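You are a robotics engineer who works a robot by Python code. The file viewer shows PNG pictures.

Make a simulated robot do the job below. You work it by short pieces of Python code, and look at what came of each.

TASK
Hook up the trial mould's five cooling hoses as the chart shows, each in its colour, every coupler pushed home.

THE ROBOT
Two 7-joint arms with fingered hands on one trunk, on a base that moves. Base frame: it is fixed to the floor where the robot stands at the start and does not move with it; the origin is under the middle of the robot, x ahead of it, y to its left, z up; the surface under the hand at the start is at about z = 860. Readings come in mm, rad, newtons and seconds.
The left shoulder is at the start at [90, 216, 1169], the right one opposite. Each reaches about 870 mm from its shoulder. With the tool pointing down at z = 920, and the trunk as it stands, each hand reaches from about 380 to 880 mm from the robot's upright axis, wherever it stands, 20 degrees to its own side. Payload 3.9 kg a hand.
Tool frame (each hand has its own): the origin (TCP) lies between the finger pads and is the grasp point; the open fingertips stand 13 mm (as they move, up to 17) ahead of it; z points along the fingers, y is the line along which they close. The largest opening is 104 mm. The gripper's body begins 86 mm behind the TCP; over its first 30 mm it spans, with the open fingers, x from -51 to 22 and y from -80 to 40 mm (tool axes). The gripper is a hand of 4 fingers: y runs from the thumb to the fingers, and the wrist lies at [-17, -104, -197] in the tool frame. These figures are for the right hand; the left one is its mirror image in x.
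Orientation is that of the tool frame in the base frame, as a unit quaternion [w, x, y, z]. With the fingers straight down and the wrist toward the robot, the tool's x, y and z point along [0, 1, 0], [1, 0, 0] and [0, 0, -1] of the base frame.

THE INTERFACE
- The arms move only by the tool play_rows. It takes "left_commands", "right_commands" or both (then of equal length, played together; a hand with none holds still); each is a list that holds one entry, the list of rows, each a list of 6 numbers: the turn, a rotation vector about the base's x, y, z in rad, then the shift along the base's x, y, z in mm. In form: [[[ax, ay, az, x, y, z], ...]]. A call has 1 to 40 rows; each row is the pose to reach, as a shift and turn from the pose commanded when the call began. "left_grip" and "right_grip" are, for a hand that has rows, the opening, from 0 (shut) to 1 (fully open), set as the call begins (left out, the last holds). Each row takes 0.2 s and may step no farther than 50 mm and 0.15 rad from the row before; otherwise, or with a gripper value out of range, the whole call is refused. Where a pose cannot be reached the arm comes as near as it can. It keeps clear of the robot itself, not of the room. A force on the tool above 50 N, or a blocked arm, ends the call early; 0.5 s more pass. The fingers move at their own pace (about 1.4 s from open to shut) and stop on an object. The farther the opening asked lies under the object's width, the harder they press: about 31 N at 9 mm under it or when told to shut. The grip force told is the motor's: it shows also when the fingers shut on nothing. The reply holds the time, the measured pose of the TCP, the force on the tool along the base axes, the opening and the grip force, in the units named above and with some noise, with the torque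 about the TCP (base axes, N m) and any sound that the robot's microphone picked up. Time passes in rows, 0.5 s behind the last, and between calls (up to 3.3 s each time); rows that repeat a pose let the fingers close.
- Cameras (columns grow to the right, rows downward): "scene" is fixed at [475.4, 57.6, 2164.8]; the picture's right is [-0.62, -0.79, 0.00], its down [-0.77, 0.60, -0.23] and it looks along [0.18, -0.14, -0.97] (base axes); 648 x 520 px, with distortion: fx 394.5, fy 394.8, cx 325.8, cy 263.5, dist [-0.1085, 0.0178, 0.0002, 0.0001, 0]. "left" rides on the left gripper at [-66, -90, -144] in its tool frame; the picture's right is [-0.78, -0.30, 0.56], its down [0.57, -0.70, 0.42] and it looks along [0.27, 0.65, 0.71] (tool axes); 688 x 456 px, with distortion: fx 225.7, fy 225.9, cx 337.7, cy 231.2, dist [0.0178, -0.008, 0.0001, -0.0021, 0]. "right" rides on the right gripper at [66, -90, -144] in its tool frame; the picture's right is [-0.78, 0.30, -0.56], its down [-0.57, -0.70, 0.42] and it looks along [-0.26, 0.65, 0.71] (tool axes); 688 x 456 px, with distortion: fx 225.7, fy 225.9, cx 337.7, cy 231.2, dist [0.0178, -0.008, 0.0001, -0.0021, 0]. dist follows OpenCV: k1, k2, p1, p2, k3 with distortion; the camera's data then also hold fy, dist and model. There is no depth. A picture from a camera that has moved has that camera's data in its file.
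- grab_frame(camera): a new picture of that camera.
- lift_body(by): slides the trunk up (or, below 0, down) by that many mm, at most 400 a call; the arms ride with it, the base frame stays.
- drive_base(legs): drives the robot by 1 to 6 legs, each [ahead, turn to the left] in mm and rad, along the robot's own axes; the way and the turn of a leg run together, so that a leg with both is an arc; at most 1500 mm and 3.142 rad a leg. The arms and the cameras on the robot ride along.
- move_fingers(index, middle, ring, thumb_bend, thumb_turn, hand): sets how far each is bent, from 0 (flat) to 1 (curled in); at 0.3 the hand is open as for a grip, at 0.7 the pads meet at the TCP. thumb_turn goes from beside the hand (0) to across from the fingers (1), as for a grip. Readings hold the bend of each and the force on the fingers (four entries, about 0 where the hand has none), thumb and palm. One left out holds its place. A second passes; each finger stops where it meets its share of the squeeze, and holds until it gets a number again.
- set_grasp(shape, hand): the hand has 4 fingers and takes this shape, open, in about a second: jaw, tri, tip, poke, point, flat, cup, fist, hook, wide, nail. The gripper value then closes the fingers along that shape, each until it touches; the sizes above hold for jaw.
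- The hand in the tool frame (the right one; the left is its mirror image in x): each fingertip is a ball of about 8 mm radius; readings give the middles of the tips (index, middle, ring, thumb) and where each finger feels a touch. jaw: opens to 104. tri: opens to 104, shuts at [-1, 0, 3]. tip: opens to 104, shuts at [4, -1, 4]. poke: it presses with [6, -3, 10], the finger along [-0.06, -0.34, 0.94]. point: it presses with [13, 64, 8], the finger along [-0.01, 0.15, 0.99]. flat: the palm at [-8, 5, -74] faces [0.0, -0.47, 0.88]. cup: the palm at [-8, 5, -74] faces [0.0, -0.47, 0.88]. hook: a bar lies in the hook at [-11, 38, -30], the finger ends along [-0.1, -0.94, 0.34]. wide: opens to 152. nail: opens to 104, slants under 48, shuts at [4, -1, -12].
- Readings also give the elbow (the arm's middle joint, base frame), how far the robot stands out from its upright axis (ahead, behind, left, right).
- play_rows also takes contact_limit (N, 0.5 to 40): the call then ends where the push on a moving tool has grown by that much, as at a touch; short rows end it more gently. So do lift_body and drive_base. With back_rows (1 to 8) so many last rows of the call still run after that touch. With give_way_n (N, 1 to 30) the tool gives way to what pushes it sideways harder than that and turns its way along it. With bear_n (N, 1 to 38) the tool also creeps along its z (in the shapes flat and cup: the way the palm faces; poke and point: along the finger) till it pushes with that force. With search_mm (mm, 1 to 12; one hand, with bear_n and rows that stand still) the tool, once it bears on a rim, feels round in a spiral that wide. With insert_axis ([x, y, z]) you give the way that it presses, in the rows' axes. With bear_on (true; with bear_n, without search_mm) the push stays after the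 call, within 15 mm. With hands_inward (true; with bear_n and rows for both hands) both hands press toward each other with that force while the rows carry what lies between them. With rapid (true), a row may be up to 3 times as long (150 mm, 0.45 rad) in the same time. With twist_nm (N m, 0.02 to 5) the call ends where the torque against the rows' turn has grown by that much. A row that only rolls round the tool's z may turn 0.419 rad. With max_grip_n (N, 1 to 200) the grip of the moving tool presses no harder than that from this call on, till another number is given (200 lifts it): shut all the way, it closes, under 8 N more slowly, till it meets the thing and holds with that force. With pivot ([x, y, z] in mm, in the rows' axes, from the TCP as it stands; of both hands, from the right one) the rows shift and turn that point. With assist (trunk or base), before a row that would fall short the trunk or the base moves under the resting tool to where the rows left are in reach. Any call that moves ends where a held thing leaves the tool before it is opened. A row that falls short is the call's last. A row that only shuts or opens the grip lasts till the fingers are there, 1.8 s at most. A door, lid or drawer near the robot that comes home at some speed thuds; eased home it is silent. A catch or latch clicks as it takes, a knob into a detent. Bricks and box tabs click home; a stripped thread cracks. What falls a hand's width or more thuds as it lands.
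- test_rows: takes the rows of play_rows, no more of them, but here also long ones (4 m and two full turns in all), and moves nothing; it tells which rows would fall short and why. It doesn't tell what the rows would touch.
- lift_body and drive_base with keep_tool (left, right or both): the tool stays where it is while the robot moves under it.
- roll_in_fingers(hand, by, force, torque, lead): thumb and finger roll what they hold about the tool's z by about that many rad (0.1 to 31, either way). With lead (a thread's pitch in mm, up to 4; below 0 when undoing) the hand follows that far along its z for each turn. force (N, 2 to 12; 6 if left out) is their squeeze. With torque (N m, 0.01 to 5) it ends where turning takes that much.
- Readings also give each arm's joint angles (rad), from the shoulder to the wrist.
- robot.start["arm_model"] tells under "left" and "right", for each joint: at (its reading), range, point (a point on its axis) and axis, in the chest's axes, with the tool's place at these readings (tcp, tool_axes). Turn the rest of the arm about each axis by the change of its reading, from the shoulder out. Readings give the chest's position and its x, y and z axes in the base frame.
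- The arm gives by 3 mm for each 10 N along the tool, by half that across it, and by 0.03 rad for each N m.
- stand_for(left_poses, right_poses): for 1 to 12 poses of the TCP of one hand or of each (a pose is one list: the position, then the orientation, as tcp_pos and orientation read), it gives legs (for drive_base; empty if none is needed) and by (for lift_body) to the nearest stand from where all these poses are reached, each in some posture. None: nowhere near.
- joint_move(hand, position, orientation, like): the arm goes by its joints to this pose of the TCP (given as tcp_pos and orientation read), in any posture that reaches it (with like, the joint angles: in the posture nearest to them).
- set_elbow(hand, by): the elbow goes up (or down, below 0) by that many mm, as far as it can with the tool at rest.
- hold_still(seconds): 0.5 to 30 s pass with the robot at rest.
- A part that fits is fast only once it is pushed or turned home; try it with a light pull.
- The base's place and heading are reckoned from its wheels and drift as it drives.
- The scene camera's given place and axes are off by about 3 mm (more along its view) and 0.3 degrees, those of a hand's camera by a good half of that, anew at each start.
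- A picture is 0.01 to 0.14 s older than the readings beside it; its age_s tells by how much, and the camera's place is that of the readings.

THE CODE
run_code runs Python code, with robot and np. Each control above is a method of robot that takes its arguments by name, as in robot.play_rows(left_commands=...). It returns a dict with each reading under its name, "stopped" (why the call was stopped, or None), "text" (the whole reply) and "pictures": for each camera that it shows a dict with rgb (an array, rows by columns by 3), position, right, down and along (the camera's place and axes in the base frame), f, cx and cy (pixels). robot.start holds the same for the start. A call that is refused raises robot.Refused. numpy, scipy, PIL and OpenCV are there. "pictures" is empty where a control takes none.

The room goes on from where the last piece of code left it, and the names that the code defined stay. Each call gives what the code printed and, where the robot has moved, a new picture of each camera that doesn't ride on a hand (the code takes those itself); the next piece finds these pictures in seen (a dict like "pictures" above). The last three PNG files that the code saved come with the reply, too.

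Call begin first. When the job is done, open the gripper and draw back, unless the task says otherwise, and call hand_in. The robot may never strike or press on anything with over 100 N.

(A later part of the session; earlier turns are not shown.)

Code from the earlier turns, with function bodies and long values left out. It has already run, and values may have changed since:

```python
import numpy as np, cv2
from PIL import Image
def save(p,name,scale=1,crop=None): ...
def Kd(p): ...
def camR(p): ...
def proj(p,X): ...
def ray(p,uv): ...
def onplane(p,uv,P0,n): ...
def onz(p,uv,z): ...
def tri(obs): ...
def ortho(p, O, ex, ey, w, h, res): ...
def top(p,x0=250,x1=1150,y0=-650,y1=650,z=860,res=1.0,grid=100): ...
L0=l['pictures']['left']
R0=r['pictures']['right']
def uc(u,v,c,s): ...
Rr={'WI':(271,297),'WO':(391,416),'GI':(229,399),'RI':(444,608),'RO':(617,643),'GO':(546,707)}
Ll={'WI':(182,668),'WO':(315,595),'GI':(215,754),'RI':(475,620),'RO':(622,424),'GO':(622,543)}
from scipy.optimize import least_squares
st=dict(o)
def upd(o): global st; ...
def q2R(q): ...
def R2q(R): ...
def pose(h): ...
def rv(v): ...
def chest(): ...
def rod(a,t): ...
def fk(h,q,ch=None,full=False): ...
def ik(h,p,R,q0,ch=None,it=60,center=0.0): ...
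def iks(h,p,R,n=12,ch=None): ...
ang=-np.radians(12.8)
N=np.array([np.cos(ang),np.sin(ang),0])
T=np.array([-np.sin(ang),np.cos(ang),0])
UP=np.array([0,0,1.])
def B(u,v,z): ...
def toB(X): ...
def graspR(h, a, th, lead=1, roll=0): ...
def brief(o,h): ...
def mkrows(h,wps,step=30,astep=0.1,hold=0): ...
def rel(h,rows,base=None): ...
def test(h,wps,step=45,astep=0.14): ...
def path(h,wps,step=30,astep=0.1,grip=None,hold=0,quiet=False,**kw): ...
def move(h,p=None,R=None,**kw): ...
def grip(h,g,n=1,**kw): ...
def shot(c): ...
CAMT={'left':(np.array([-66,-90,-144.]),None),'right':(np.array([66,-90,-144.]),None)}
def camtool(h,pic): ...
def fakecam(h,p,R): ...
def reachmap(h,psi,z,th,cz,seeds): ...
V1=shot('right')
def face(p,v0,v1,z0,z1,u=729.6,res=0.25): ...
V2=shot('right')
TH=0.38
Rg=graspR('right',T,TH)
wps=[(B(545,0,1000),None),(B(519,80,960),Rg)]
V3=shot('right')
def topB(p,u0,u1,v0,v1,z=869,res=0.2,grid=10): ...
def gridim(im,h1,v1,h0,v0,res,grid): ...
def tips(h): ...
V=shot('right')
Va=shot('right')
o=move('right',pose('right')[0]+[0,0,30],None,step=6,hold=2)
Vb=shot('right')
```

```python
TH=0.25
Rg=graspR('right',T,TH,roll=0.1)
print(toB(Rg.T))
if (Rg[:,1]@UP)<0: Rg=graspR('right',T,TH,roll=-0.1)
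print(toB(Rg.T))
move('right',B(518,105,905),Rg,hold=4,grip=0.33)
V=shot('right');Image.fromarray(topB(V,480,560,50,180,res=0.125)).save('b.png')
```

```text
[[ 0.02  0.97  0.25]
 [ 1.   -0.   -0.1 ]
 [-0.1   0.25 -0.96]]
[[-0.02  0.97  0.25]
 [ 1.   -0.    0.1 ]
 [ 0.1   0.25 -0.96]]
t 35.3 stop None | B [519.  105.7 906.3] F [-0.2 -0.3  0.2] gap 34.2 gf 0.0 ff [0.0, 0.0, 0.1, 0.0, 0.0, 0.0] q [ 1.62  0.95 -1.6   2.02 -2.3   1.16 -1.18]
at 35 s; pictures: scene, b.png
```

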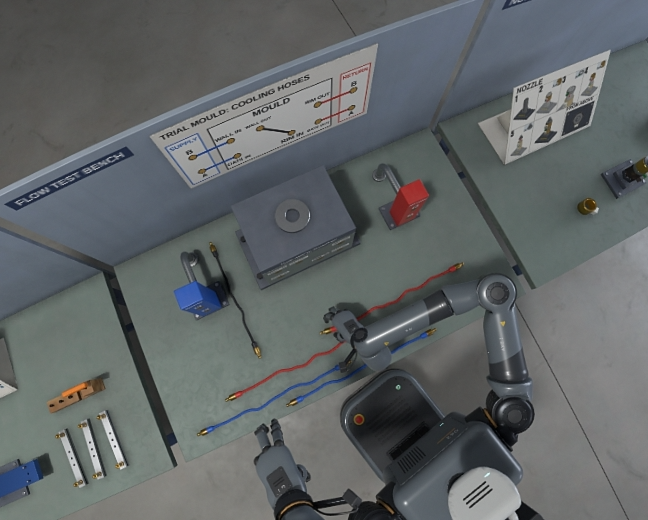

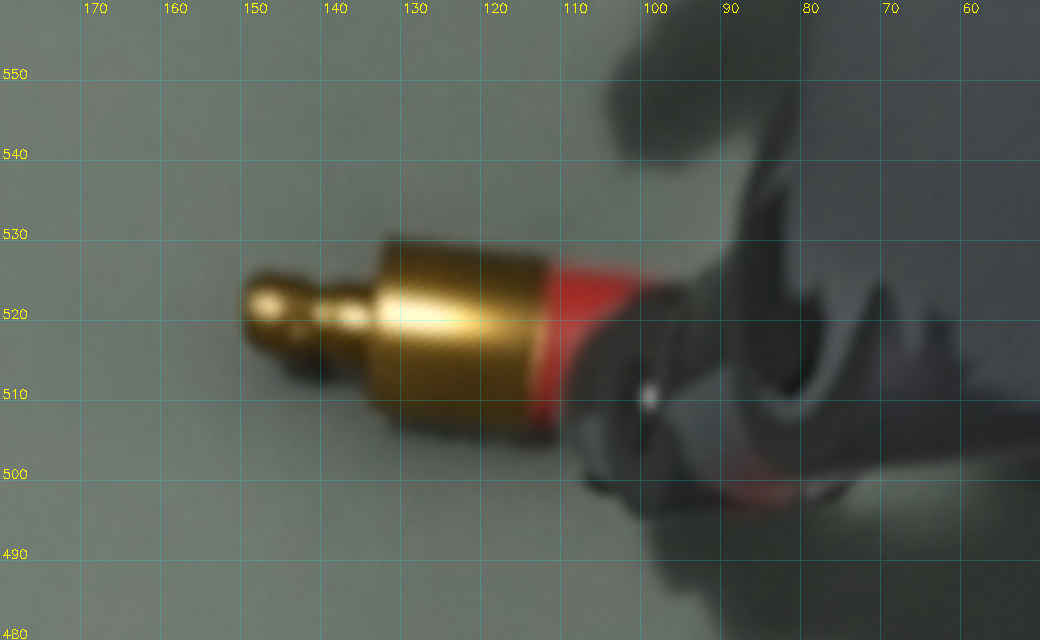

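```python
def pickR(h,a,th=0.25,roll=0.1):
    return graspR(h,a,th,roll=-roll if h=='right' else roll)
a=B(0.12,1,0); Rg=pickR('right',a)
move('right',B(516.4,109.7,882),Rg,hold=2)
o=move('right',B(516.4,109.7,868),Rg,step=2,contact_limit=4)
print(tips('right'),o.get('right_touch'))
o=grip('right',0.0,n=8,max_grip_n=30,bear_n=4,insert_axis=[0,0,-1]); print(o['right_fingertips'],o.get('right_touch')); print(tips('right'))
Va=shot('right'); save(Va,'a.png',6,(250,220,400,350))
```

```text
t 36.4 stop None | B [514.9 109.9 883.4] F [ 0.3  0.3 -0.3] gap 34.2 gf 0.1 ff [0.1, 0.0, 0.0, 0.0, 0.0, 0.1] q [ 1.59  0.85 -1.6   1.97 -2.34  1.28 -1.05]
t 38.0 stop stopped in row 6 (right hand): the force on the tool changed by as much as was asked; the commanded pose now lies on the row's line, as far along as the tool got | B [516.  110.1 876.2] F [ 0.3 -0.   0. ] gap 34.4 gf 0.0 ff [0.0, 0.1, 0.0, 0.1, 0.5, 0.0] q [ 1.58  0.84 -1.61  1.96 -2.36  1.27 -1.04]
   off by 8.2 0.005
[[541.62 116.62 876.85]
 [540.43  96.71 872.91]
 [498.73  69.52 920.03]
 [490.82 113.44 871.37]] [None, None, None, [-5.0, -27.9, 11.7]]
t 41.4 stop None | B [515.9 110.2 875.7] F [-1.4  0.1  4.4] gap 9.6 gf 30.2 ff [13.7, 13.6, 0.1, 0.1, 28.8, 0.0] q [ 1.58  0.84 -1.61  1.96 -2.36  1.27 -1.04]
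[[7.5, 11.6, 3.6], [-11.4, 12.3, 3.6], [-30.5, -6.0, -64.4], [0.0, -13.7, 1.5]] [[8.6, 8.2, 5.0], [-10.6, 7.1, 4.2], None, [-0.5, -10.0, 2.9]]
[[528.51 116.91 875.25]
 [527.44  98.6  870.65]
 [498.96  66.43 929.63]
 [502.56 112.25 872.88]]
at 41 s; pictures: scene, a.png
```

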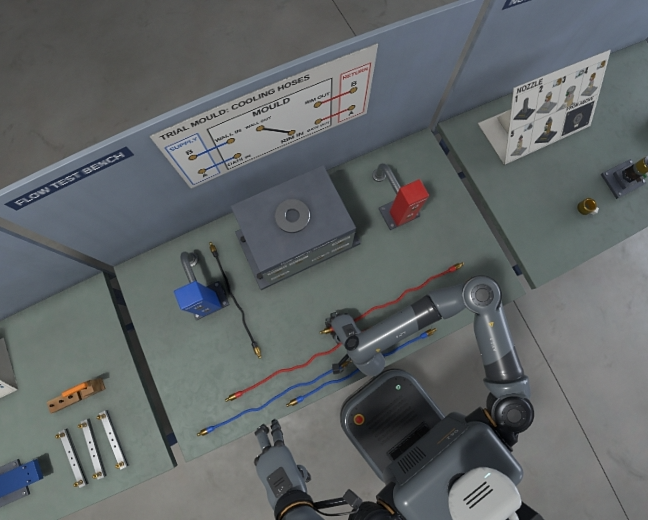

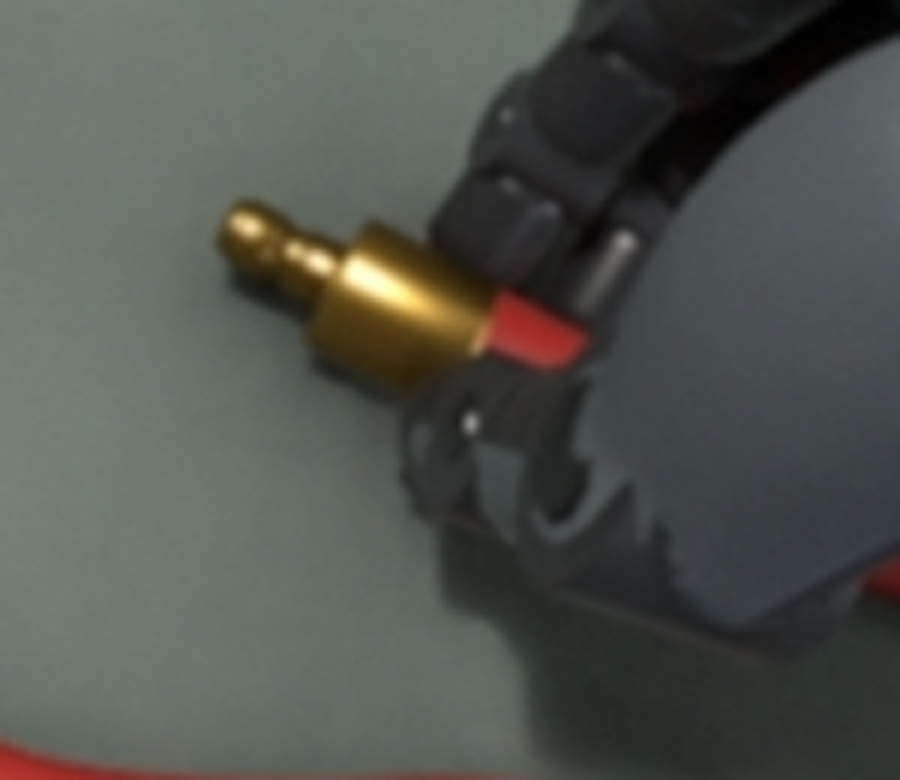

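```python
def fing(h): print('tips',st[h+'_fingertips'],'touch',st.get(h+'_touch'))
o=move('right',pose('right')[0]+[0,0,50],None,step=5,hold=3); fing('right')
Vb=shot('right')
o=upd(robot.hold_still(seconds=3)); brief(o,'right'); fing('right')
Vc=shot('right')
save(np.hstack([v['rgb'][230:340,260:380] for v in (Va,Vb,Vc)]),'a.png',4)
```

```text
t 44.1 stop None | B [516.  109.5 923.5] F [ 0.   0.1 -0.2] gap 9.2 gf 29.9 ff [13.0, 13.5, 0.1, 0.1, 26.6, 0.0] q [ 1.65  0.9  -1.55  2.   -2.25  1.3  -1.1 ]
tips [[7.5, 11.6, 3.6], [-11.4, 12.3, 3.6], [-30.5, -6.0, -64.4], [0.0, -13.7, 1.5]] touch [[7.9, 8.4, 4.9], [-10.7, 6.7, 4.1], None, [0.2, -10.1, 4.5]]
t 47.1 stop None | B [515.9 109.5 923.4] F [ 0.  -0.1 -0.4] gap 9.2 gf 29.6 ff [13.0, 13.8, 0.1, 0.0, 27.1, 0.1] q [ 1.65  0.9  -1.55  2.   -2.25  1.3  -1.1 ]
tips [[7.5, 11.6, 3.6], [-11.4, 12.3, 3.6], [-29.2, -5.3, -64.5], [0.0, -13.7, 1.5]] touch [[9.1, 6.5, 5.5], [-11.3, 7.2, 4.4], None, [-1.0, -8.8, 3.6]]
at 47 s; pictures: scene, a.png
```

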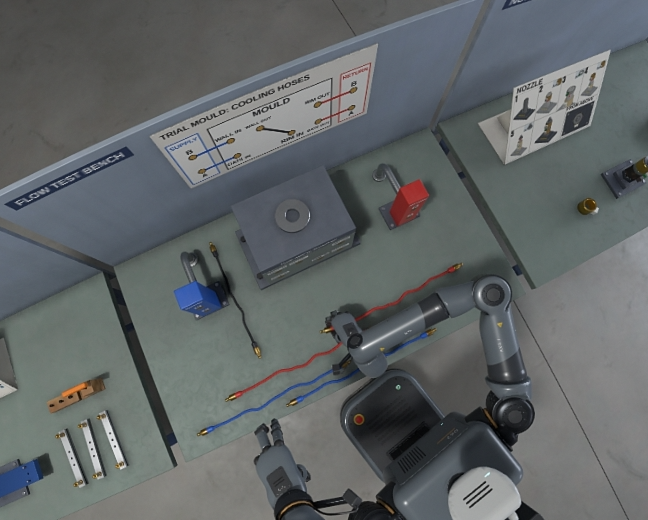

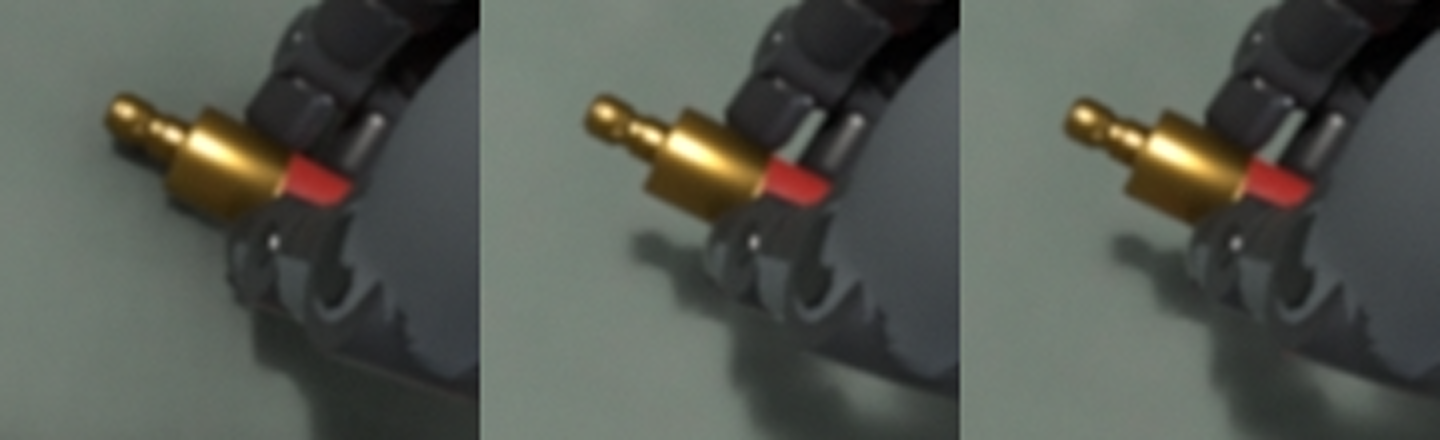

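```python
def toolcam(h):
    c=dict(L0 if h=='left' else R0)
    if h=='right': c['position']=np.array([66,-90,-144.])
    else: c['position']=np.array([-66,-90,-144.])
    c['right'],c['down'],c['along']=CAMT[h][1].T; return c
def brass(im):
    f=im.astype(np.float32); r,g,b=f[...,0],f[...,1],f[...,2]
    # brass: g well above b and r above g
    s=(r+g+b)/3+12
    return np.minimum(np.minimum((g-b)/s/0.30,(r-g+4)/s/0.13),1.0).clip(0,1)
for v in (Va,Vb,Vc):
    m=brass(v['rgb']); sub=m[245:268,280:298]; yy,xx=np.mgrid[245:268,280:298]
    print((sub*xx).sum()/sub.sum(),(sub*yy).sum()/sub.sum(),sub.sum())
import cv2
g=[cv2.cvtColor(v['rgb'],cv2.COLOR_RGB2GRAY).astype(np.float32) for v in (Va,Vb,Vc)]
def shift(a,b,box):
    x0,y0,x1,y1=box; A=cv2.resize(a[y0:y1,x0:x1],None,fx=8,fy=8,interpolation=cv2.INTER_CUBIC);Bb=cv2.resize(b[y0-5:y1+5,x0-5:x1+5],None,fx=8,fy=8,interpolation=cv2.INTER_CUBIC)
    r=cv2.matchTemplate(Bb,A,cv2.TM_CCOEFF_NORMED); return np.array(cv2.minMaxLoc(r)[3])/8-5
for box in [(285,251,300,267),(302,258,322,280),(330,262,346,282),(316,285,340,305)]:
    print(box,shift(g[0],g[1],box),shift(g[1],g[2],box))
save(np.hstack([(brass(v['rgb'])[230:340,260:380]*255).astype(np.uint8) for v in (Va,Vb,Vc)]),'a.png',3)
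```

```text
292.1167242604772 259.9930486035706 138.87918
292.13754034561566 259.7705165511191 122.780075
292.0404856365792 260.64413436035085 121.5539
(285, 251, 300, 267) [0.   0.25] [-0.12  0.88]
(302, 258, 322, 280) [0.12 0.38] [0.12 0.62]
(330, 262, 346, 282) [-5.  -1.5] [0.   0.25]
(316, 285, 340, 305) [0.25 0.  ] [0.5  0.38]
at 47 s; pictures: a.png
```

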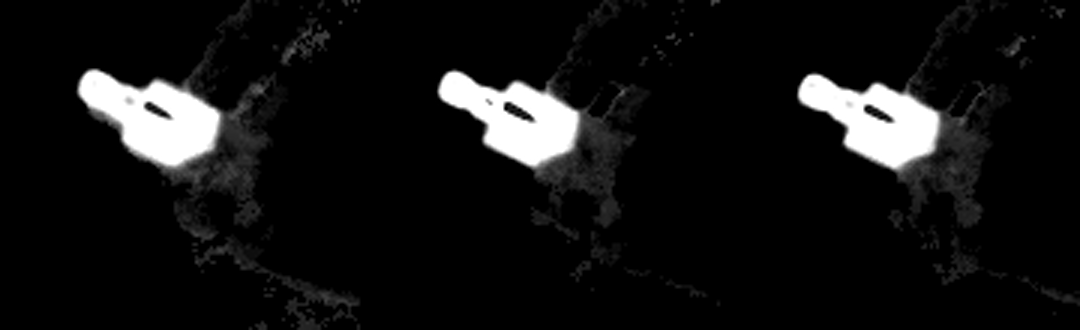

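```python
def sil(c,tip,a,box,ss=3):
    # silhouette of brass parts as coverage image in box
    a=a/np.linalg.norm(a); e1=np.cross(a,[0.3,0.5,0.8]);e1/=np.linalg.norm(e1);e2=np.cross(a,e1)
    t=np.linspace(0,2*np.pi,24,endpoint=False); ring=np.cos(t)[:,None]*e1+np.sin(t)[:,None]*e2
    out=[]
    for prof in ([(0,1.0),(1,2.7),(2.5,3.7),(4,4),(7,3.9)],[(7,3.3),(16,3.9)],[(16,9),(36.5,9)],[(36.5,8.7),(53,8.7),(58,5)]):
        pts=np.vstack([tip-a*s+ring*r for s,r in prof]); uv=proj(c,pts); out.append(cv2.convexHull(uv.astype(np.float32))[:,0])
    return out
def overlay(pic,c,tip,a,box=None,sc=8,extra=[]):
    if box is None:
        m=proj(c,tip-a*20)[0]; box=(int(m[0])-45,int(m[1])-35,int(m[0])+45,int(m[1])+35)
    im=np.pad(pic['rgb'],((100,100),(100,100),(0,0)))[box[1]+100:box[3]+100,box[0]+100:box[2]+100]
    im=cv2.resize(im,None,fx=sc,fy=sc,interpolation=cv2.INTER_CUBIC)
    for hh in sil(c,tip,a,box):
        cv2.polylines(im,[((hh-box[:2]+0.5)*sc-0.5).round().astype(np.int32)],True,(0,255,255),1,cv2.LINE_AA)
    for e in extra:
        cv2.polylines(im,[((e-box[:2]+0.5)*sc-0.5).round().astype(np.int32)],True,(255,0,255),1,cv2.LINE_AA)
    return im
def tcp_of(h,pic):
    R=camR(pic)@CAMT[h][1].T; return pic['position']-R@toolcam(h)['position'],R
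print(toB(tcp_of('right',Va)[0]))
tipc=onz(Va,uc(245,230,(250,220),6),869); bc=onz(Va,uc(395,305,(250,220),6),869)
print(toB(tipc),toB(bc))
Image.fromarray(topB(Va,485,550,80,170,res=0.1)).save('b.png')
```

```text
[516.05 108.57 876.  ]
[523.  145.8 869. ] [519.9  123.47 869.  ]
at 47 s; pictures: b.png
```

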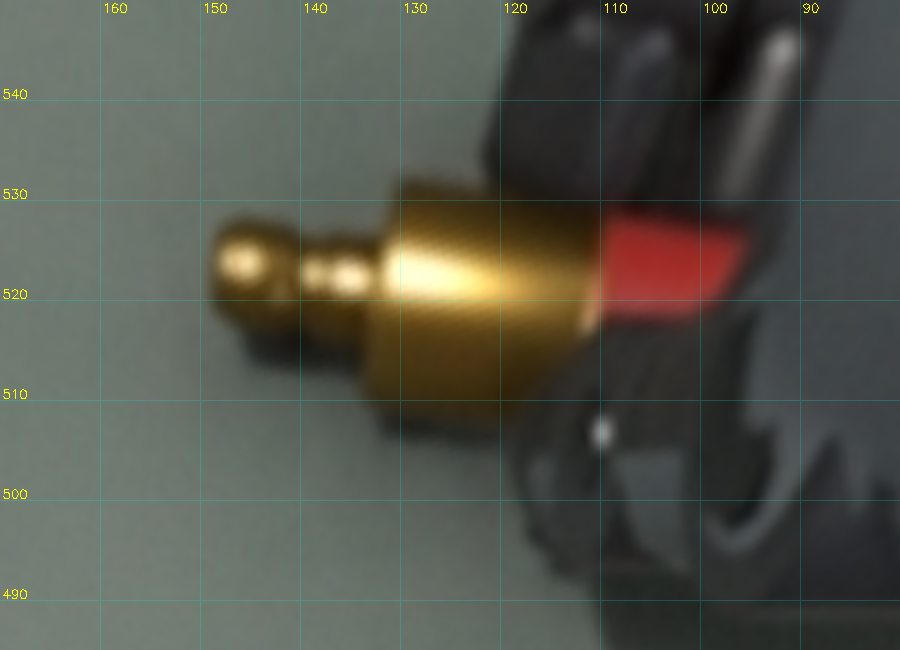

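```python
pa,Ra=tcp_of('right',Va)
CP={'right':(Ra.T@(B(523.0,149,869.5)-pa),Ra.T@B(0.14,1,0)/np.linalg.norm([0.14,1]))}
print(CP)
Image.fromarray(np.hstack([overlay(v,toolcam('right'),*CP['right']) for v in (Va,Vc)])).save('a.png')
PORT={'WI':[729.6,188,1000],'WO':[729.6,118.7,1000],'GI':[729.6,188,926],'RI':[729.6,49,926],'RO':[729.6,-20.5,1000],'GO':[729.6,-20.5,926],
      'SA':[729.6,442,926],'SB':[729.6,442,1000],'RA':[729.6,-275,926],'RB':[729.6,-275,1000]}
for k,uv in [('RA',(713,296)),('RB',(731,199))]:
    print(k,toB(tri([(V2,uc(*uv,(0,0),2)),(V1,uc(*{'RA':(507,392),'RB':(504,303)}[k],(0,0),2)),(L0,uc(*{'RA':(1270,207),'RB':(1331,30)}[k],(390,20),5))])[0]),toB(onplane(V2,uc(*uv,(0,0),2),B(729.6,0,0),N)))
print('ret top',toB(onplane(V2,uc(716,57,(0,0),2),B(729.6,0,0),N)),toB(onplane(V2,uc(790,55,(0,0),2),B(729.6,0,0),N)))
OFF=np.zeros(3)
def boxes(): return [(np.array(a)+OFF,np.array(b)+OFF) for a,b in [([729.6,-64,860],[960,232,1087]),([729.6,407,860],[795,477,1090]),([729.6,-310,860],[795,-240,1090]),([1030,-900,860],[1100,900,1700]),([335,-900,800],[1100,900,860])]]
def boxd(X):
    X=toB(np.atleast_2d(X)); return np.array([np.linalg.norm(np.maximum(0,np.maximum(lo-X,X-hi)),axis=1).min() for lo,hi in boxes()])
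def armclear(h,q):
    p,R,pts,ax=fk(h,q,None,True); s=np.linspace(0,1,10)[:,None]; sx=1 if h=='right' else -1
    segs=[(pts[3],pts[4]),(pts[4],pts[5]),(pts[5],pts[6]),(pts[6],p+R@np.array([-17*sx,-55,-132]))]
    d=min((boxd(a+(b-a)*s)).min()-r for (a,b),r in zip(segs,[65,65,65,45]))
    return round(d),round(boxd(p+R@np.array([66*sx,-95,-150]))[:4].min()-20)
def check(h,wps):
    q=np.array(st[h+'_joint angles']); res=[]
    for p,R in mkrows(h,wps,40,0.14):
        q,e,m=ik(h,p,R,q,it=30); res.append((e,m,*armclear(h,q)))
    res=np.array(res); print('err',res[:,0].max().round(1),'margin',res[:,1].min().round(2),'armclear',res[:,2].min(),'camclear',res[:,3].min(),'q',q,'elbow',toB(fk(h,q,None,True)[2][3]))
def plugpose(h,tipB,phi,axis=None):
    # phi: camera's angle from straight above, toward the wrist side
    tip,a=CP[h]; ax=N if axis is None else axis/np.linalg.norm(axis)
    c=toolcam(h)['position']-tip; c=c-a*(c@a); c/=np.linalg.norm(c)
    up=UP-ax*(UP@ax); up/=np.linalg.norm(up); lf=np.cross(up,ax)
    w=up*np.cos(phi)+lf*np.sin(phi)*(1 if h=='right' else -1)
    R=np.array([ax,w,np.cross(ax,w)]).T@np.array([a,c,np.cross(a,c)])
    return B(*tipB)-R@tip,R
g=np.array(PORT['GO'],float)
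w1=plugpose('right',[590,70,940],0.45,B(1,1,0)); w2=plugpose('right',g-[60,0,0],0.15); w3=plugpose('right',g+[16,0,0],0.1)
check('right',[w1,w2,w3]); test('right',[w1,w2,w3])
print(toB(w3[0]+w3[1]@np.array([66,-90,-144])))
```

```text
{'right': (array([38.03,  1.35, 16.65]), array([0.97, 0.02, 0.25]))}
RA [ 735.6  -276.55  922.26] [ 729.6  -269.85  927.21]
RB [ 736.78 -277.9   996.95] [ 729.6  -269.01 1000.97]
ret top [ 729.6  -232.47 1076.27] [ 729.6  -300.28 1076.72]
err 0.0 margin 0.4 armclear 16.0 camclear 12.0 q [ 1.48  0.86 -1.39  1.14 -1.77  1.52 -0.65] elbow [ 418.01 -262.15 1184.36]
every row is in reach
right fingertips at the last pose, as now bent (base frame): [[688.0, -190.0, 927.0], [671.0, -185.0, 922.0], [633.0, -187.0, 985.0], [685.0, -165.0, 937.0]]
[ 730.8    -1.9  1111.39]
at 47 s; pictures: scene, a.png
```

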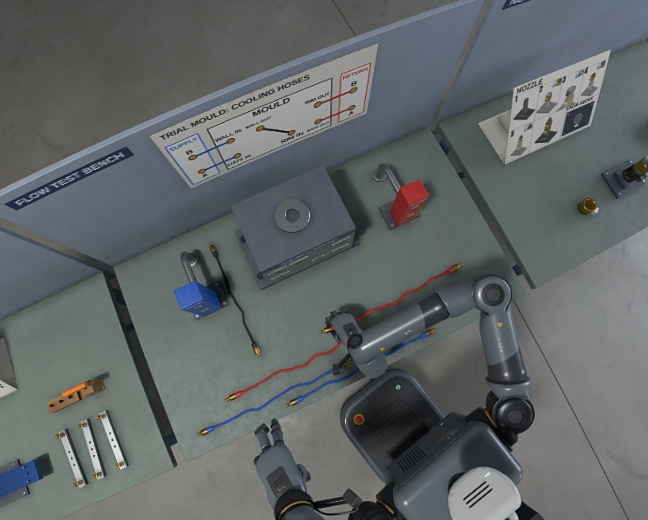

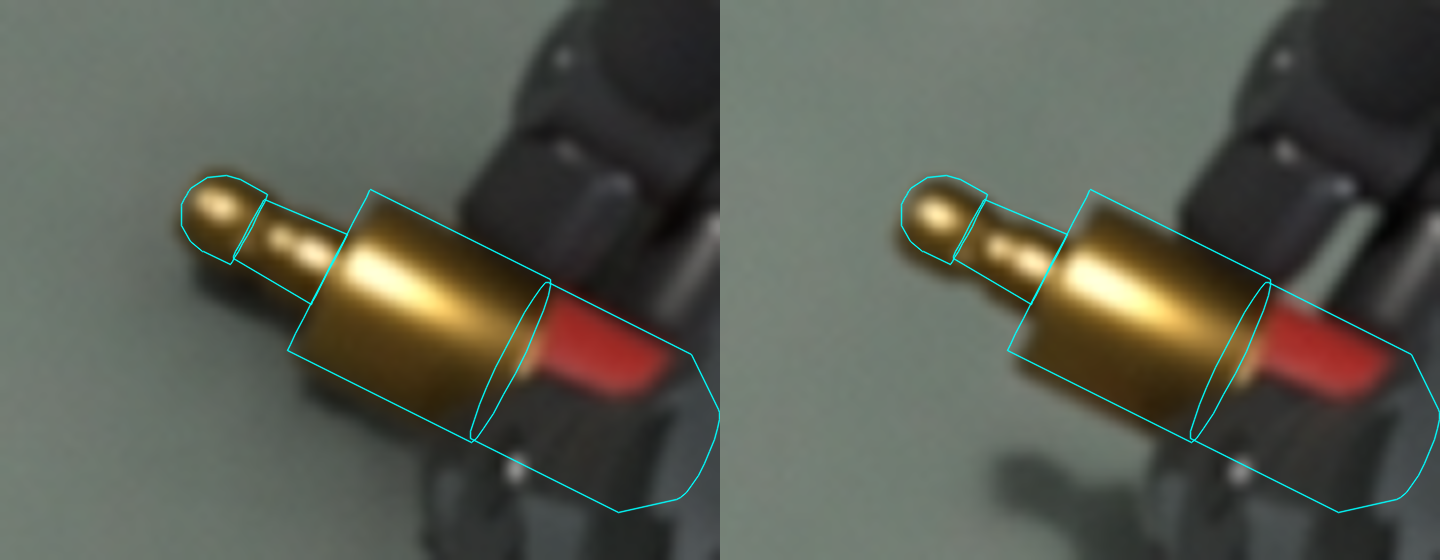

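```python
o=path('right',[w1,w2],step=30,astep=0.12,hold=2); fing('right')
V4=shot('right'); save(V4,'a.png',2)
Image.fromarray(np.hstack([overlay(v,toolcam('right'),*CP['right']) for v in (Vc,V4)])).save('b.png')
```

```text
t 50.4 stop None | B [629.6 -22.9 932.6] F [-0.2  0.1 -0.7] gap 9.2 gf 29.5 ff [13.4, 12.9, 0.1, 0.1, 26.5, 0.0] q [ 1.48  0.99 -1.39  1.49 -1.78  1.6  -0.44]
tips [[7.5, 11.6, 3.6], [-11.6, 11.4, 5.1], [-29.2, -5.3, -64.5], [0.0, -13.7, 1.5]] touch [[7.6, 7.8, 4.7], [-11.5, 6.6, 3.8], None, [1.0, -8.3, 3.8]]
at 50 s; pictures: scene, a.png, b.png
```

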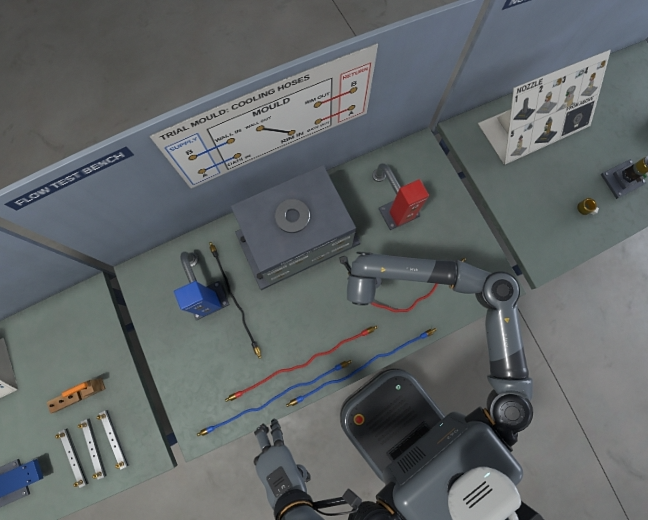

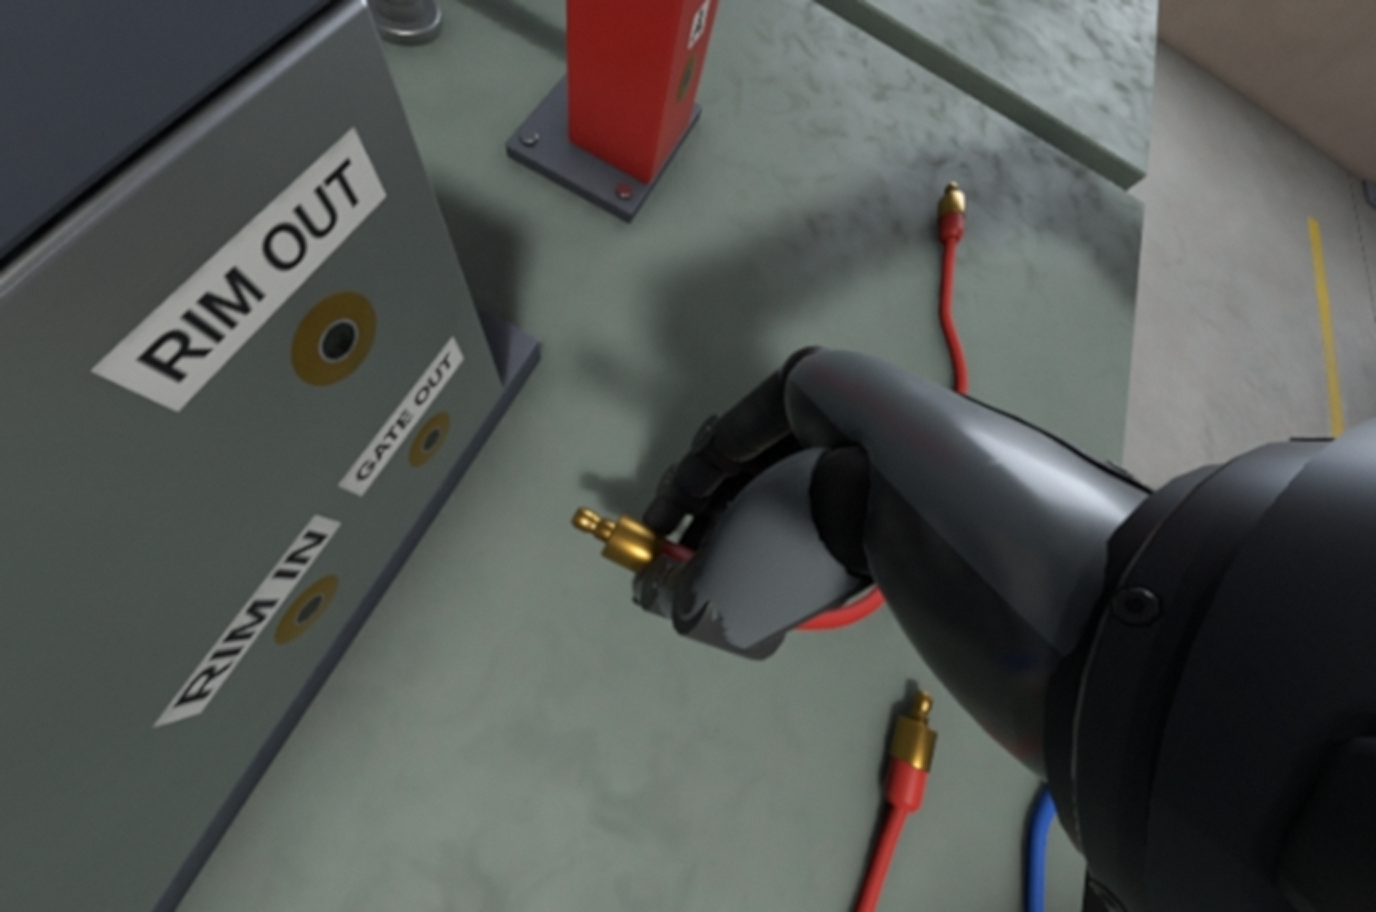

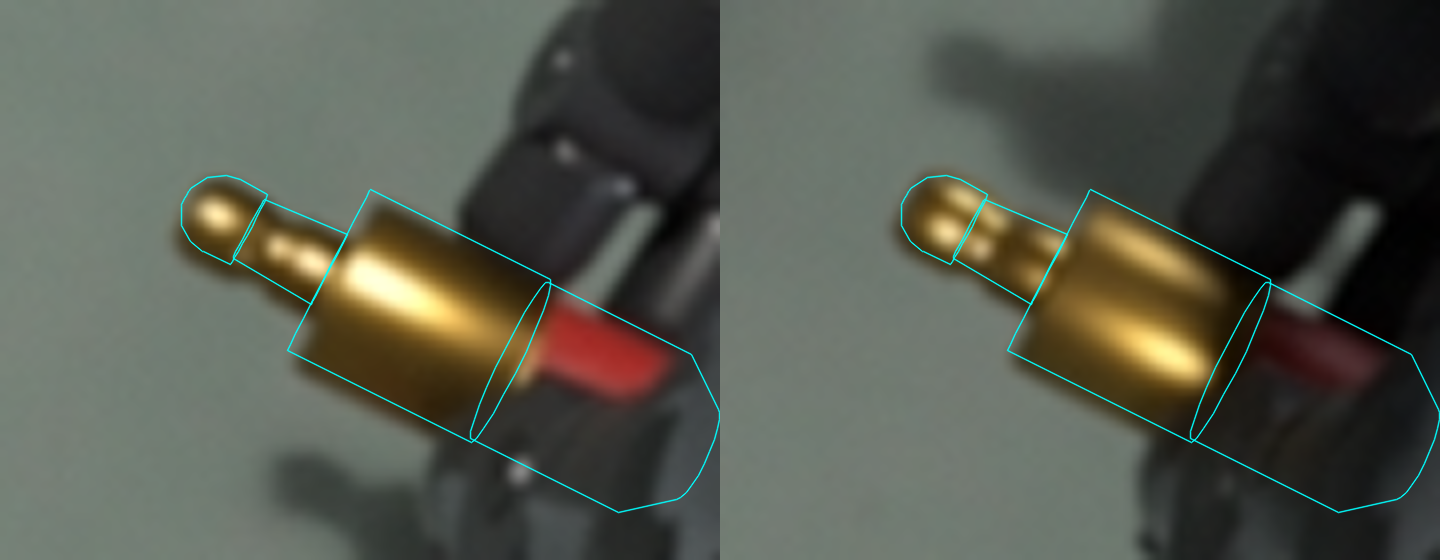

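```python
from scipy import ndimage as ndi
def ring(pic,c,show=None):
    c=np.array(c,float); res=0.25; H=26
    uv=proj(pic,B(*c))[0]
    if not(5<uv[0]<683 and 5<uv[1]<451): return None
    im=face(pic,c[1]-H,c[1]+H,c[2]-H,c[2]+H,c[0],res); f=cv2.GaussianBlur(im.astype(np.float32),(0,0),1.5)
    r,g,b=f[...,0],f[...,1],f[...,2]; s=(r+g+b)/3+8
    y=(g-b)/s
    n=im.shape[0]; yy,xx=np.mgrid[:n,:n]
    k=np.zeros((113,113),np.float32); rr=np.hypot(*(np.mgrid[:113,:113]-56))*res
    k[(rr>7)&(rr<12)]=1; k/=k.sum(); k2=((rr>12)&(rr<14)).astype(np.float32); k-=k2/k2.sum()
    sc=cv2.filter2D(y,-1,k); sc[:56]=-9;sc[-56:]=-9;sc[:,:56]=-9;sc[:,-56:]=-9
    i,j=np.unravel_index(sc.argmax(),sc.shape)
    X=np.array([c[0],c[1]+H-j*res,c[2]+H-i*res])
    if show is not None:
        im=im.copy(); cv2.circle(im,(j,i),48,(0,255,255),1); cv2.circle(im,(j,i),18,(0,255,255),1); show.append(im)
    return X,proj(pic,B(*X))[0],float(sc.max())
sh=[];OBS=[]
for nm,pic,ks in [('V1',V1,['GO','RA','RB']),('V2',V2,['GO','RO','RI','RA','RB']),('V3',V3,['WI','WO','GI','RO','SA','SB']),('V4',V4,['GO','RO','RI','RA'])]:
    for k in ks:
        r_=ring(pic,PORT[k],sh); print(nm,k,r_); OBS.append((nm,pic,k,r_[1]))
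sh+= [sh[0]*0]*(-len(sh)%6)
Image.fromarray(np.vstack([np.hstack(sh[i:i+6]) for i in range(0,len(sh),6)])).save('a.png')
```

```text
V1 GO (array([729.6, -21.5, 931. ]), array([ 67.52, 403.09]), 0.30166763067245483)
V1 RA (array([ 729.6 , -264.  ,  937.25]), array([252.77, 194.74]), 0.12774085998535156)
V1 RB (array([ 729.6, -264.5, 1007.5]), array([251.43, 150.76]), 0.1801406443119049)
V2 GO (array([729.6 , -21.25, 925.25]), array([203.04, 212.94]), 0.3436855375766754)
V2 RO (array([729.6 , -21.25, 999.  ]), array([173.94, 151.07]), 0.41416633129119873)
V2 RI (array([729.6,  48. , 924.5]), array([126.53, 245.41]), 0.375884473323822)
V2 RA (array([ 729.6 , -268.25,  928.  ]), array([355.69, 147.58]), 0.14413969218730927)
V2 RB (array([ 729.6 , -268.25, 1000.75]), array([364.87,  99.51]), 0.17286568880081177)
V3 WI (array([729.6, 189. , 998. ]), array([312.44,  94.42]), 0.32599690556526184)
V3 WO (array([729.6 , 118.95, 998.25]), array([363.84, 113.93]), 0.3303777277469635)
V3 GI (array([729.6, 189. , 923.5]), array([306.03, 147.  ]), 0.26282376050949097)
V3 RO (array([729.6 , -20.25, 999.  ]), array([468.13, 152.8 ]), 0.3339555263519287)
V3 SA (array([729.6 , 446.  , 922.25]), array([151.32,  87.47]), 0.5521535873413086)
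V3 SB (array([729.6 , 446.  , 997.25]), array([128.32,  24.85]), 0.6564798355102539)
V4 GO (array([729.6 , -21.5 , 931.75]), array([214.73, 219.32]), 0.2384278029203415)
V4 RO (array([ 729.6 ,  -21.5 , 1003.25]), array([168.35, 169.4 ]), 0.42879119515419006)
V4 RI (array([729.6 ,  45.75, 930.  ]), array([153.81, 303.9 ]), 0.25669461488723755)
V4 RA (array([ 729.6 , -263.  ,  934.75]), array([344.39,  38.17]), 0.03438510745763779)
Traceback (most recent call last):
  File "code23", line 24, in <module>
    Image.fromarray(np.vstack([np.hstack(sh[i:i+6]) for i in range(0,len(sh),6)])).save('a.png')
                    ~~~~~~~~~^^^^^^^^^^^^^^^^^^^^^^^^^^^^^^^^^^^^^^^^^^^^^^^^^^^^
ValueError: all the input array dimensions except for the concatenation axis must match exactly, but along dimension 1, the array at index 0 has size 1248 and the array at index 1 has size 1247
at 50 s; pictures: none, as the robot has not moved
```

```python
for k in Rr:
    OBS.append(('R0',R0,k,uc(*Rr[k],(190,100),5))); OBS.append(('L0',L0,k,uc(*Ll[k],(390,20),5)))
OBS+= [('R0',R0,'SB',uc(297,128,(0,0),2)),('R0',R0,'SA',uc(300,191,(0,0),2)),('L0',L0,'RA',uc(1270,207,(390,20),5)),('L0',L0,'RB',uc(1331,30,(390,20),5))]
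OBS=[o_ for o_ in OBS if not (o_[0]=='V4' and o_[2]=='RA')]
def layout(x):
    u0,v0,z0,yaw,dv,dz,us,vs,ur,vr=x[:10]
    loc={'WI':(0,1.5*dv,dz),'WO':(0,.5*dv,dz),'GI':(0,1.5*dv,0),'RI':(0,-.5*dv,0),'RO':(0,-1.5*dv,dz),'GO':(0,-1.5*dv,0),'SA':(us,vs,0),'SB':(us,vs,dz),'RA':(ur,vr,0),'RB':(ur,vr,dz)}
    Rz=rv([0,0,yaw]); return {k:np.array([u0,v0,z0])+Rz@np.array(v) for k,v in loc.items()}
def adj(pic,d):
    c=dict(pic); M=camR(pic); c['position']=pic['position']+M@d[:3]; M=M@rv(d[3:6]); c['right'],c['down'],c['along']=M.T; return c
def bundle(OBS):
    names=sorted({o_[0] for o_ in OBS})
    def f(x):
        Lp=layout(x); r_=[]; cs={}
        for nm,pic,k,uv in OBS:
            if nm not in cs:
                i=22+6*names.index(nm); cs[nm]=adj(pic,(x[10:16] if nm[0]=='L' else x[16:22])+x[i:i+6])
            r_+=list((proj(cs[nm],B(*Lp[k]))[0]-uv)/0.3)
        sg=np.array([1.5,1.5,2,.003,.003,.003])
        return np.r_[r_,x[10:16]/sg,x[16:22]/sg,x[22:]/np.tile([.6,.6,.6,.002,.002,.002],len(names))]
    x0=np.r_[731,84,926,0,69.3,74,0,358,0,-358,np.zeros(12+6*len(names))]
    s_=least_squares(f,x0,x_scale='jac'); print('rms',np.sqrt((s_.fun[:2*len(OBS)]**2).mean())*0.3)
    sd=np.sqrt(np.diag(np.linalg.inv(s_.jac.T@s_.jac)))
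    return s_.x,sd,names
x,sd,names=bundle(OBS)
np.set_printoptions(precision=3)
print(x[:10],sd[:10]);print(x[10:16],x[16:22],sd[16:22]);print(names,x[22:].reshape(-1,6)); print(layout(x))
np.set_printoptions(precision=2)
```

```text
rms 0.11628120116935034
[ 731.623   83.468  922.245    0.01    70.018   74.721    0.44   358.775    0.376 -360.109] [0.992 0.782 1.604 0.003 0.205 0.288 0.968 1.235 0.834 1.094]
[ 1.231  0.384  1.26  -0.003  0.002 -0.003] [-0.243  0.905  0.778 -0.     0.001  0.001] [0.84  0.859 1.1   0.002 0.002 0.002]
['L0', 'R0', 'V1', 'V2', 'V3', 'V4'] [[ 0.197  0.061  0.113 -0.002  0.001 -0.001]
 [ 0.197  0.55  -0.495 -0.001 -0.001 -0.001]
 [ 0.208 -0.169  0.603  0.001  0.002 -0.   ]
 [-0.168 -0.237 -0.56   0.001 -0.     0.001]
 [-0.058 -0.555  0.543  0.     0.001  0.   ]
 [-0.218  0.555 -0.021 -0.001 -0.001 -0.   ]]
{'WI': array([730.571, 188.49 , 996.966]), 'WO': array([731.272, 118.475, 996.966]), 'GI': array([730.571, 188.49 , 922.245]), 'RI': array([731.973,  48.461, 922.245]), 'RO': array([732.675, -21.554, 996.966]), 'GO': array([732.675, -21.554, 922.245]), 'SA': array([728.469, 442.229, 922.245]), 'SB': array([728.469, 442.229, 996.966]), 'RA': array([ 735.606, -276.619,  922.245]), 'RB': array([ 735.606, -276.619,  996.966])}
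at 50 s; pictures: none, as the robot has not moved
```

```python
CADJ={'left':x[10:16].copy(),'right':x[16:22].copy()}
Cw=B(*x[:3])
ang+=x[3]; N=np.array([np.cos(ang),np.sin(ang),0]); T=np.array([-np.sin(ang),np.cos(ang),0])
CEN=toB(Cw); CEN[2]=923; print(CEN,np.degrees(ang))
def setports(c,yaw=0):
    global PORT,OFF
    PORT=layout(np.r_[c,yaw,70,75,0,360,0,-360]); OFF=np.array([c[0]-729.6,c[1]-84,0])
setports(CEN); print(PORT)
def rawtoolcam(h):
    c=dict(L0 if h=='left' else R0); c['position']=np.array([66. if h=='right' else -66.,-90,-144.]); c['right'],c['down'],c['along']=CAMT[h][1].T; return c
def toolcam(h): return adj(rawtoolcam(h),CADJ[h])
def shot(h):
    p=robot.grab_frame(camera=h)['pictures'][h]
    return adj(p,CADJ[h]) if h in CADJ else p
def unproj_t(h,uv,near):
    c=toolcam(h); v=ray(c,uv); return c['position']+v*((near-c['position'])@v)
# coupler in hand from V4 pixel positions
tb=unproj_t('right',proj(rawtoolcam('right'),CP['right'][0])[0]+[-0.6,0.7],CP['right'][0]); print(tb,CP)
CP['right']=(tb,CP['right'][1])
g=PORT['GO']
w=plugpose('right',g-[10,0,0],0.1)
o=move('right',*w,step=15,hold=2)
def aimview(h,k,pic=None):
    pic=pic or shot(h); p,R=pose(h); tip,a=CP[h]; c=dict(toolcam(h)); g=PORT[k]
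    t=np.linspace(0,2*np.pi,40)
    ex=[proj(pic,[B(g[0],g[1]+r*np.cos(s),g[2]+r*np.sin(s)) for s in t]) for r in (12,4.5)]
    ex.append(proj(pic,[B(*g),B(*(g-[70,0,0]))]))
    m=proj(c,tip-a*5)[0]; box=(int(m[0])-55,int(m[1])-45,int(m[0])+55,int(m[1])+45)
    print('tip B',toB(p+R@tip),'axis',toB(R@a),'port',g)
    return pic,overlay(pic,c,tip,a,box,8,ex)
V5,im=aimview('right','GO'); Image.fromarray(im).save('a.png'); save(V5,'b.png',1.5)
```

```text
[732.42  76.13 923.  ] -12.22603950549014
{'WI': array([732.42, 181.13, 998.  ]), 'WO': array([732.42, 111.13, 998.  ]), 'GI': array([732.42, 181.13, 923.  ]), 'RI': array([732.42,  41.13, 923.  ]), 'RO': array([732.42, -28.87, 998.  ]), 'GO': array([732.42, -28.87, 923.  ]), 'SA': array([732.42, 436.13, 923.  ]), 'SB': array([732.42, 436.13, 998.  ]), 'RA': array([ 732.42, -283.87,  923.  ]), 'RB': array([ 732.42, -283.87,  998.  ])}
[37.54  0.17 17.23] {'right': (array([38.03,  1.35, 16.65]), array([0.97, 0.02, 0.25]))}
t 51.8 stop None | B [680.6 -33.  928.4] F [ 0.  -0.2 -0.7] gap 9.2 gf 30.3 ff [12.6, 13.2, 0.1, 0.0, 26.3, 0.0] q [ 1.46  0.93 -1.38  1.27 -1.78  1.53 -0.59]
tip B [721.3  -29.72 921.99] axis [ 1. -0.  0.] port [732.42 -28.87 923.  ]
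at 52 s; pictures: scene, a.png, b.png
```

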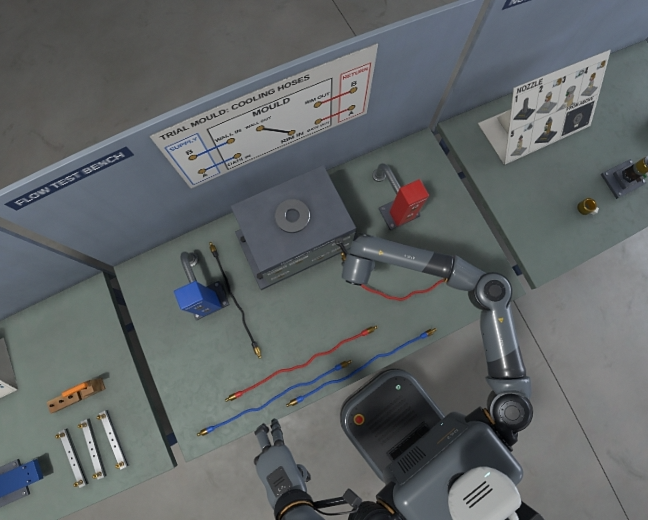

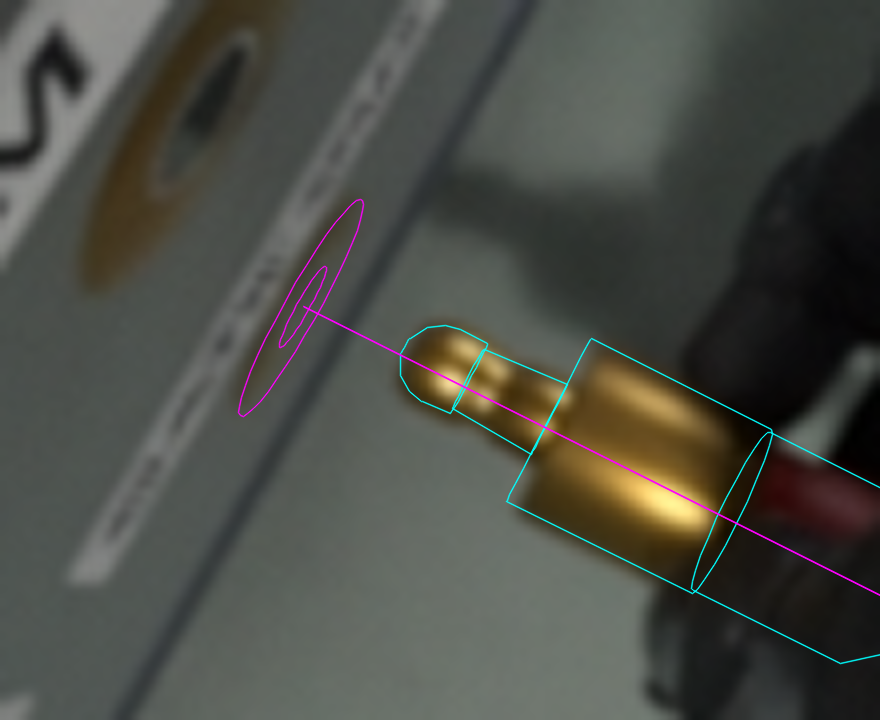

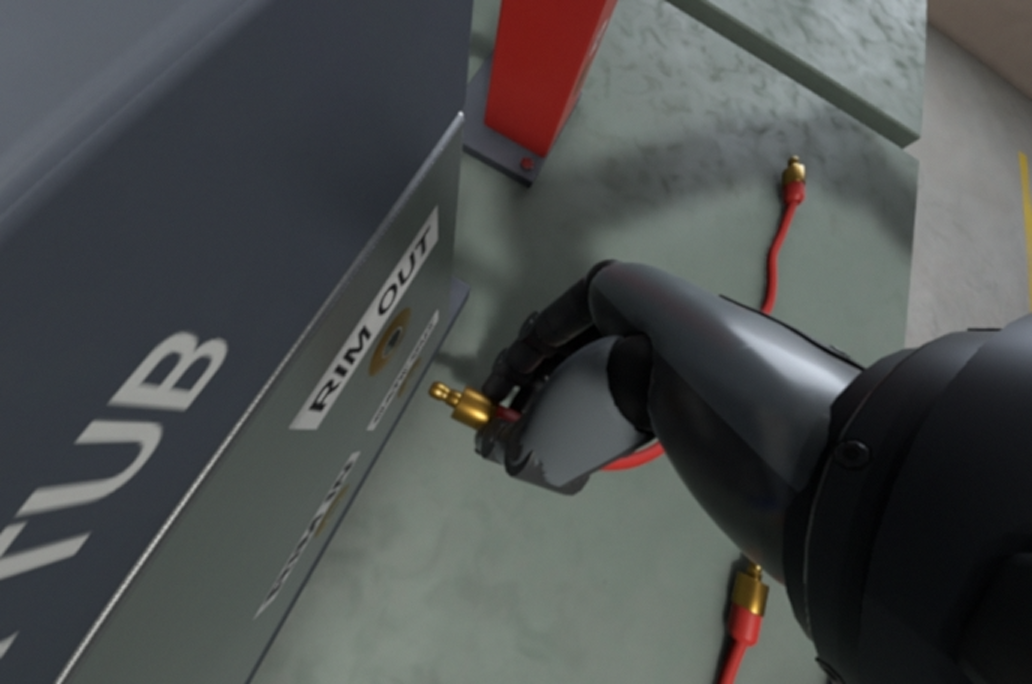

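```python
def tipB(h):
    p,R=pose(h); return toB(p+R@CP[h][0])
def nudge(h,d,step=2,**kw):
    p,R=pose(h); d=B(*d); n=int(max(1,np.ceil(np.linalg.norm(d)/step))); hold=kw.pop('hold',0)
    rows=[[0,0,0]+[float(v) for v in d*i/n] for i in range(1,n+1)]; rows+= [rows[-1]]*hold
    o=upd(robot.play_rows(**{h+'_commands':[rows]},**kw)); brief(o,h)
    if h in CP: print('   tip',tipB(h))
    return o
o=nudge('right',[28,0,0],step=1.5,contact_limit=6); print(o['text'][-600:]); fing('right')
V5,im=aimview('right','GO'); Image.fromarray(im).save('a.png')
```

```text
t 55.0 stop stopped in row 12 (right hand): the force on the tool changed by as much as was asked; the commanded pose now lies on the row's line, as far along as the tool got | B [692.7 -31.8 930.7] F [-2.2 -0.5 -0.2] gap 8.8 gf 30.0 ff [12.9, 12.7, 0.1, 0.0, 26.5, 0.0] q [ 1.47  0.9  -1.38  1.2  -1.78  1.53 -0.64]
   tip [733.39 -28.36 924.15]
4, -9.6, 3.9]]
right_joint angles: [1.466, 0.895, -1.379, 1.201, -1.778, 1.531, -0.635]
right_elbow: [347.3, -358.4, 1186.0]
right joints allow a turn about the tool's z of: [3.84, -4.363]
trunk travel left (down, up): [-599.0, 341.0]
robot x, y, heading: [3.2, -1.8, 0.001]
stands out: [719.0, 235.0, 538.0, 427.0]
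chest position: [-0.8, -0.4, 1145.6]
chest axes: [[1.0, 0.0001, 0.0005], [-0.0001, 1.0, -0.0002], [-0.0005, 0.0002, 1.0]]
stopped in row 12 (right hand): the force on the tool changed by as much as was asked; the commanded pose now lies on the row's line, as far along as the tool got
tips [[7.2, 12.2, 3.2], [-10.7, 11.6, 3.0], [-29.2, -5.3, -64.5], [0.7, -14.5, 2.6]] touch [[8.7, 6.7, 4.9], [-11.0, 6.2, 2.8], None, [0.4, -9.6, 3.9]]
tip B [733.39 -28.36 924.15] axis [ 1.  0. -0.] port [732.42 -28.87 923.  ]
at 55 s; pictures: scene, a.png
```

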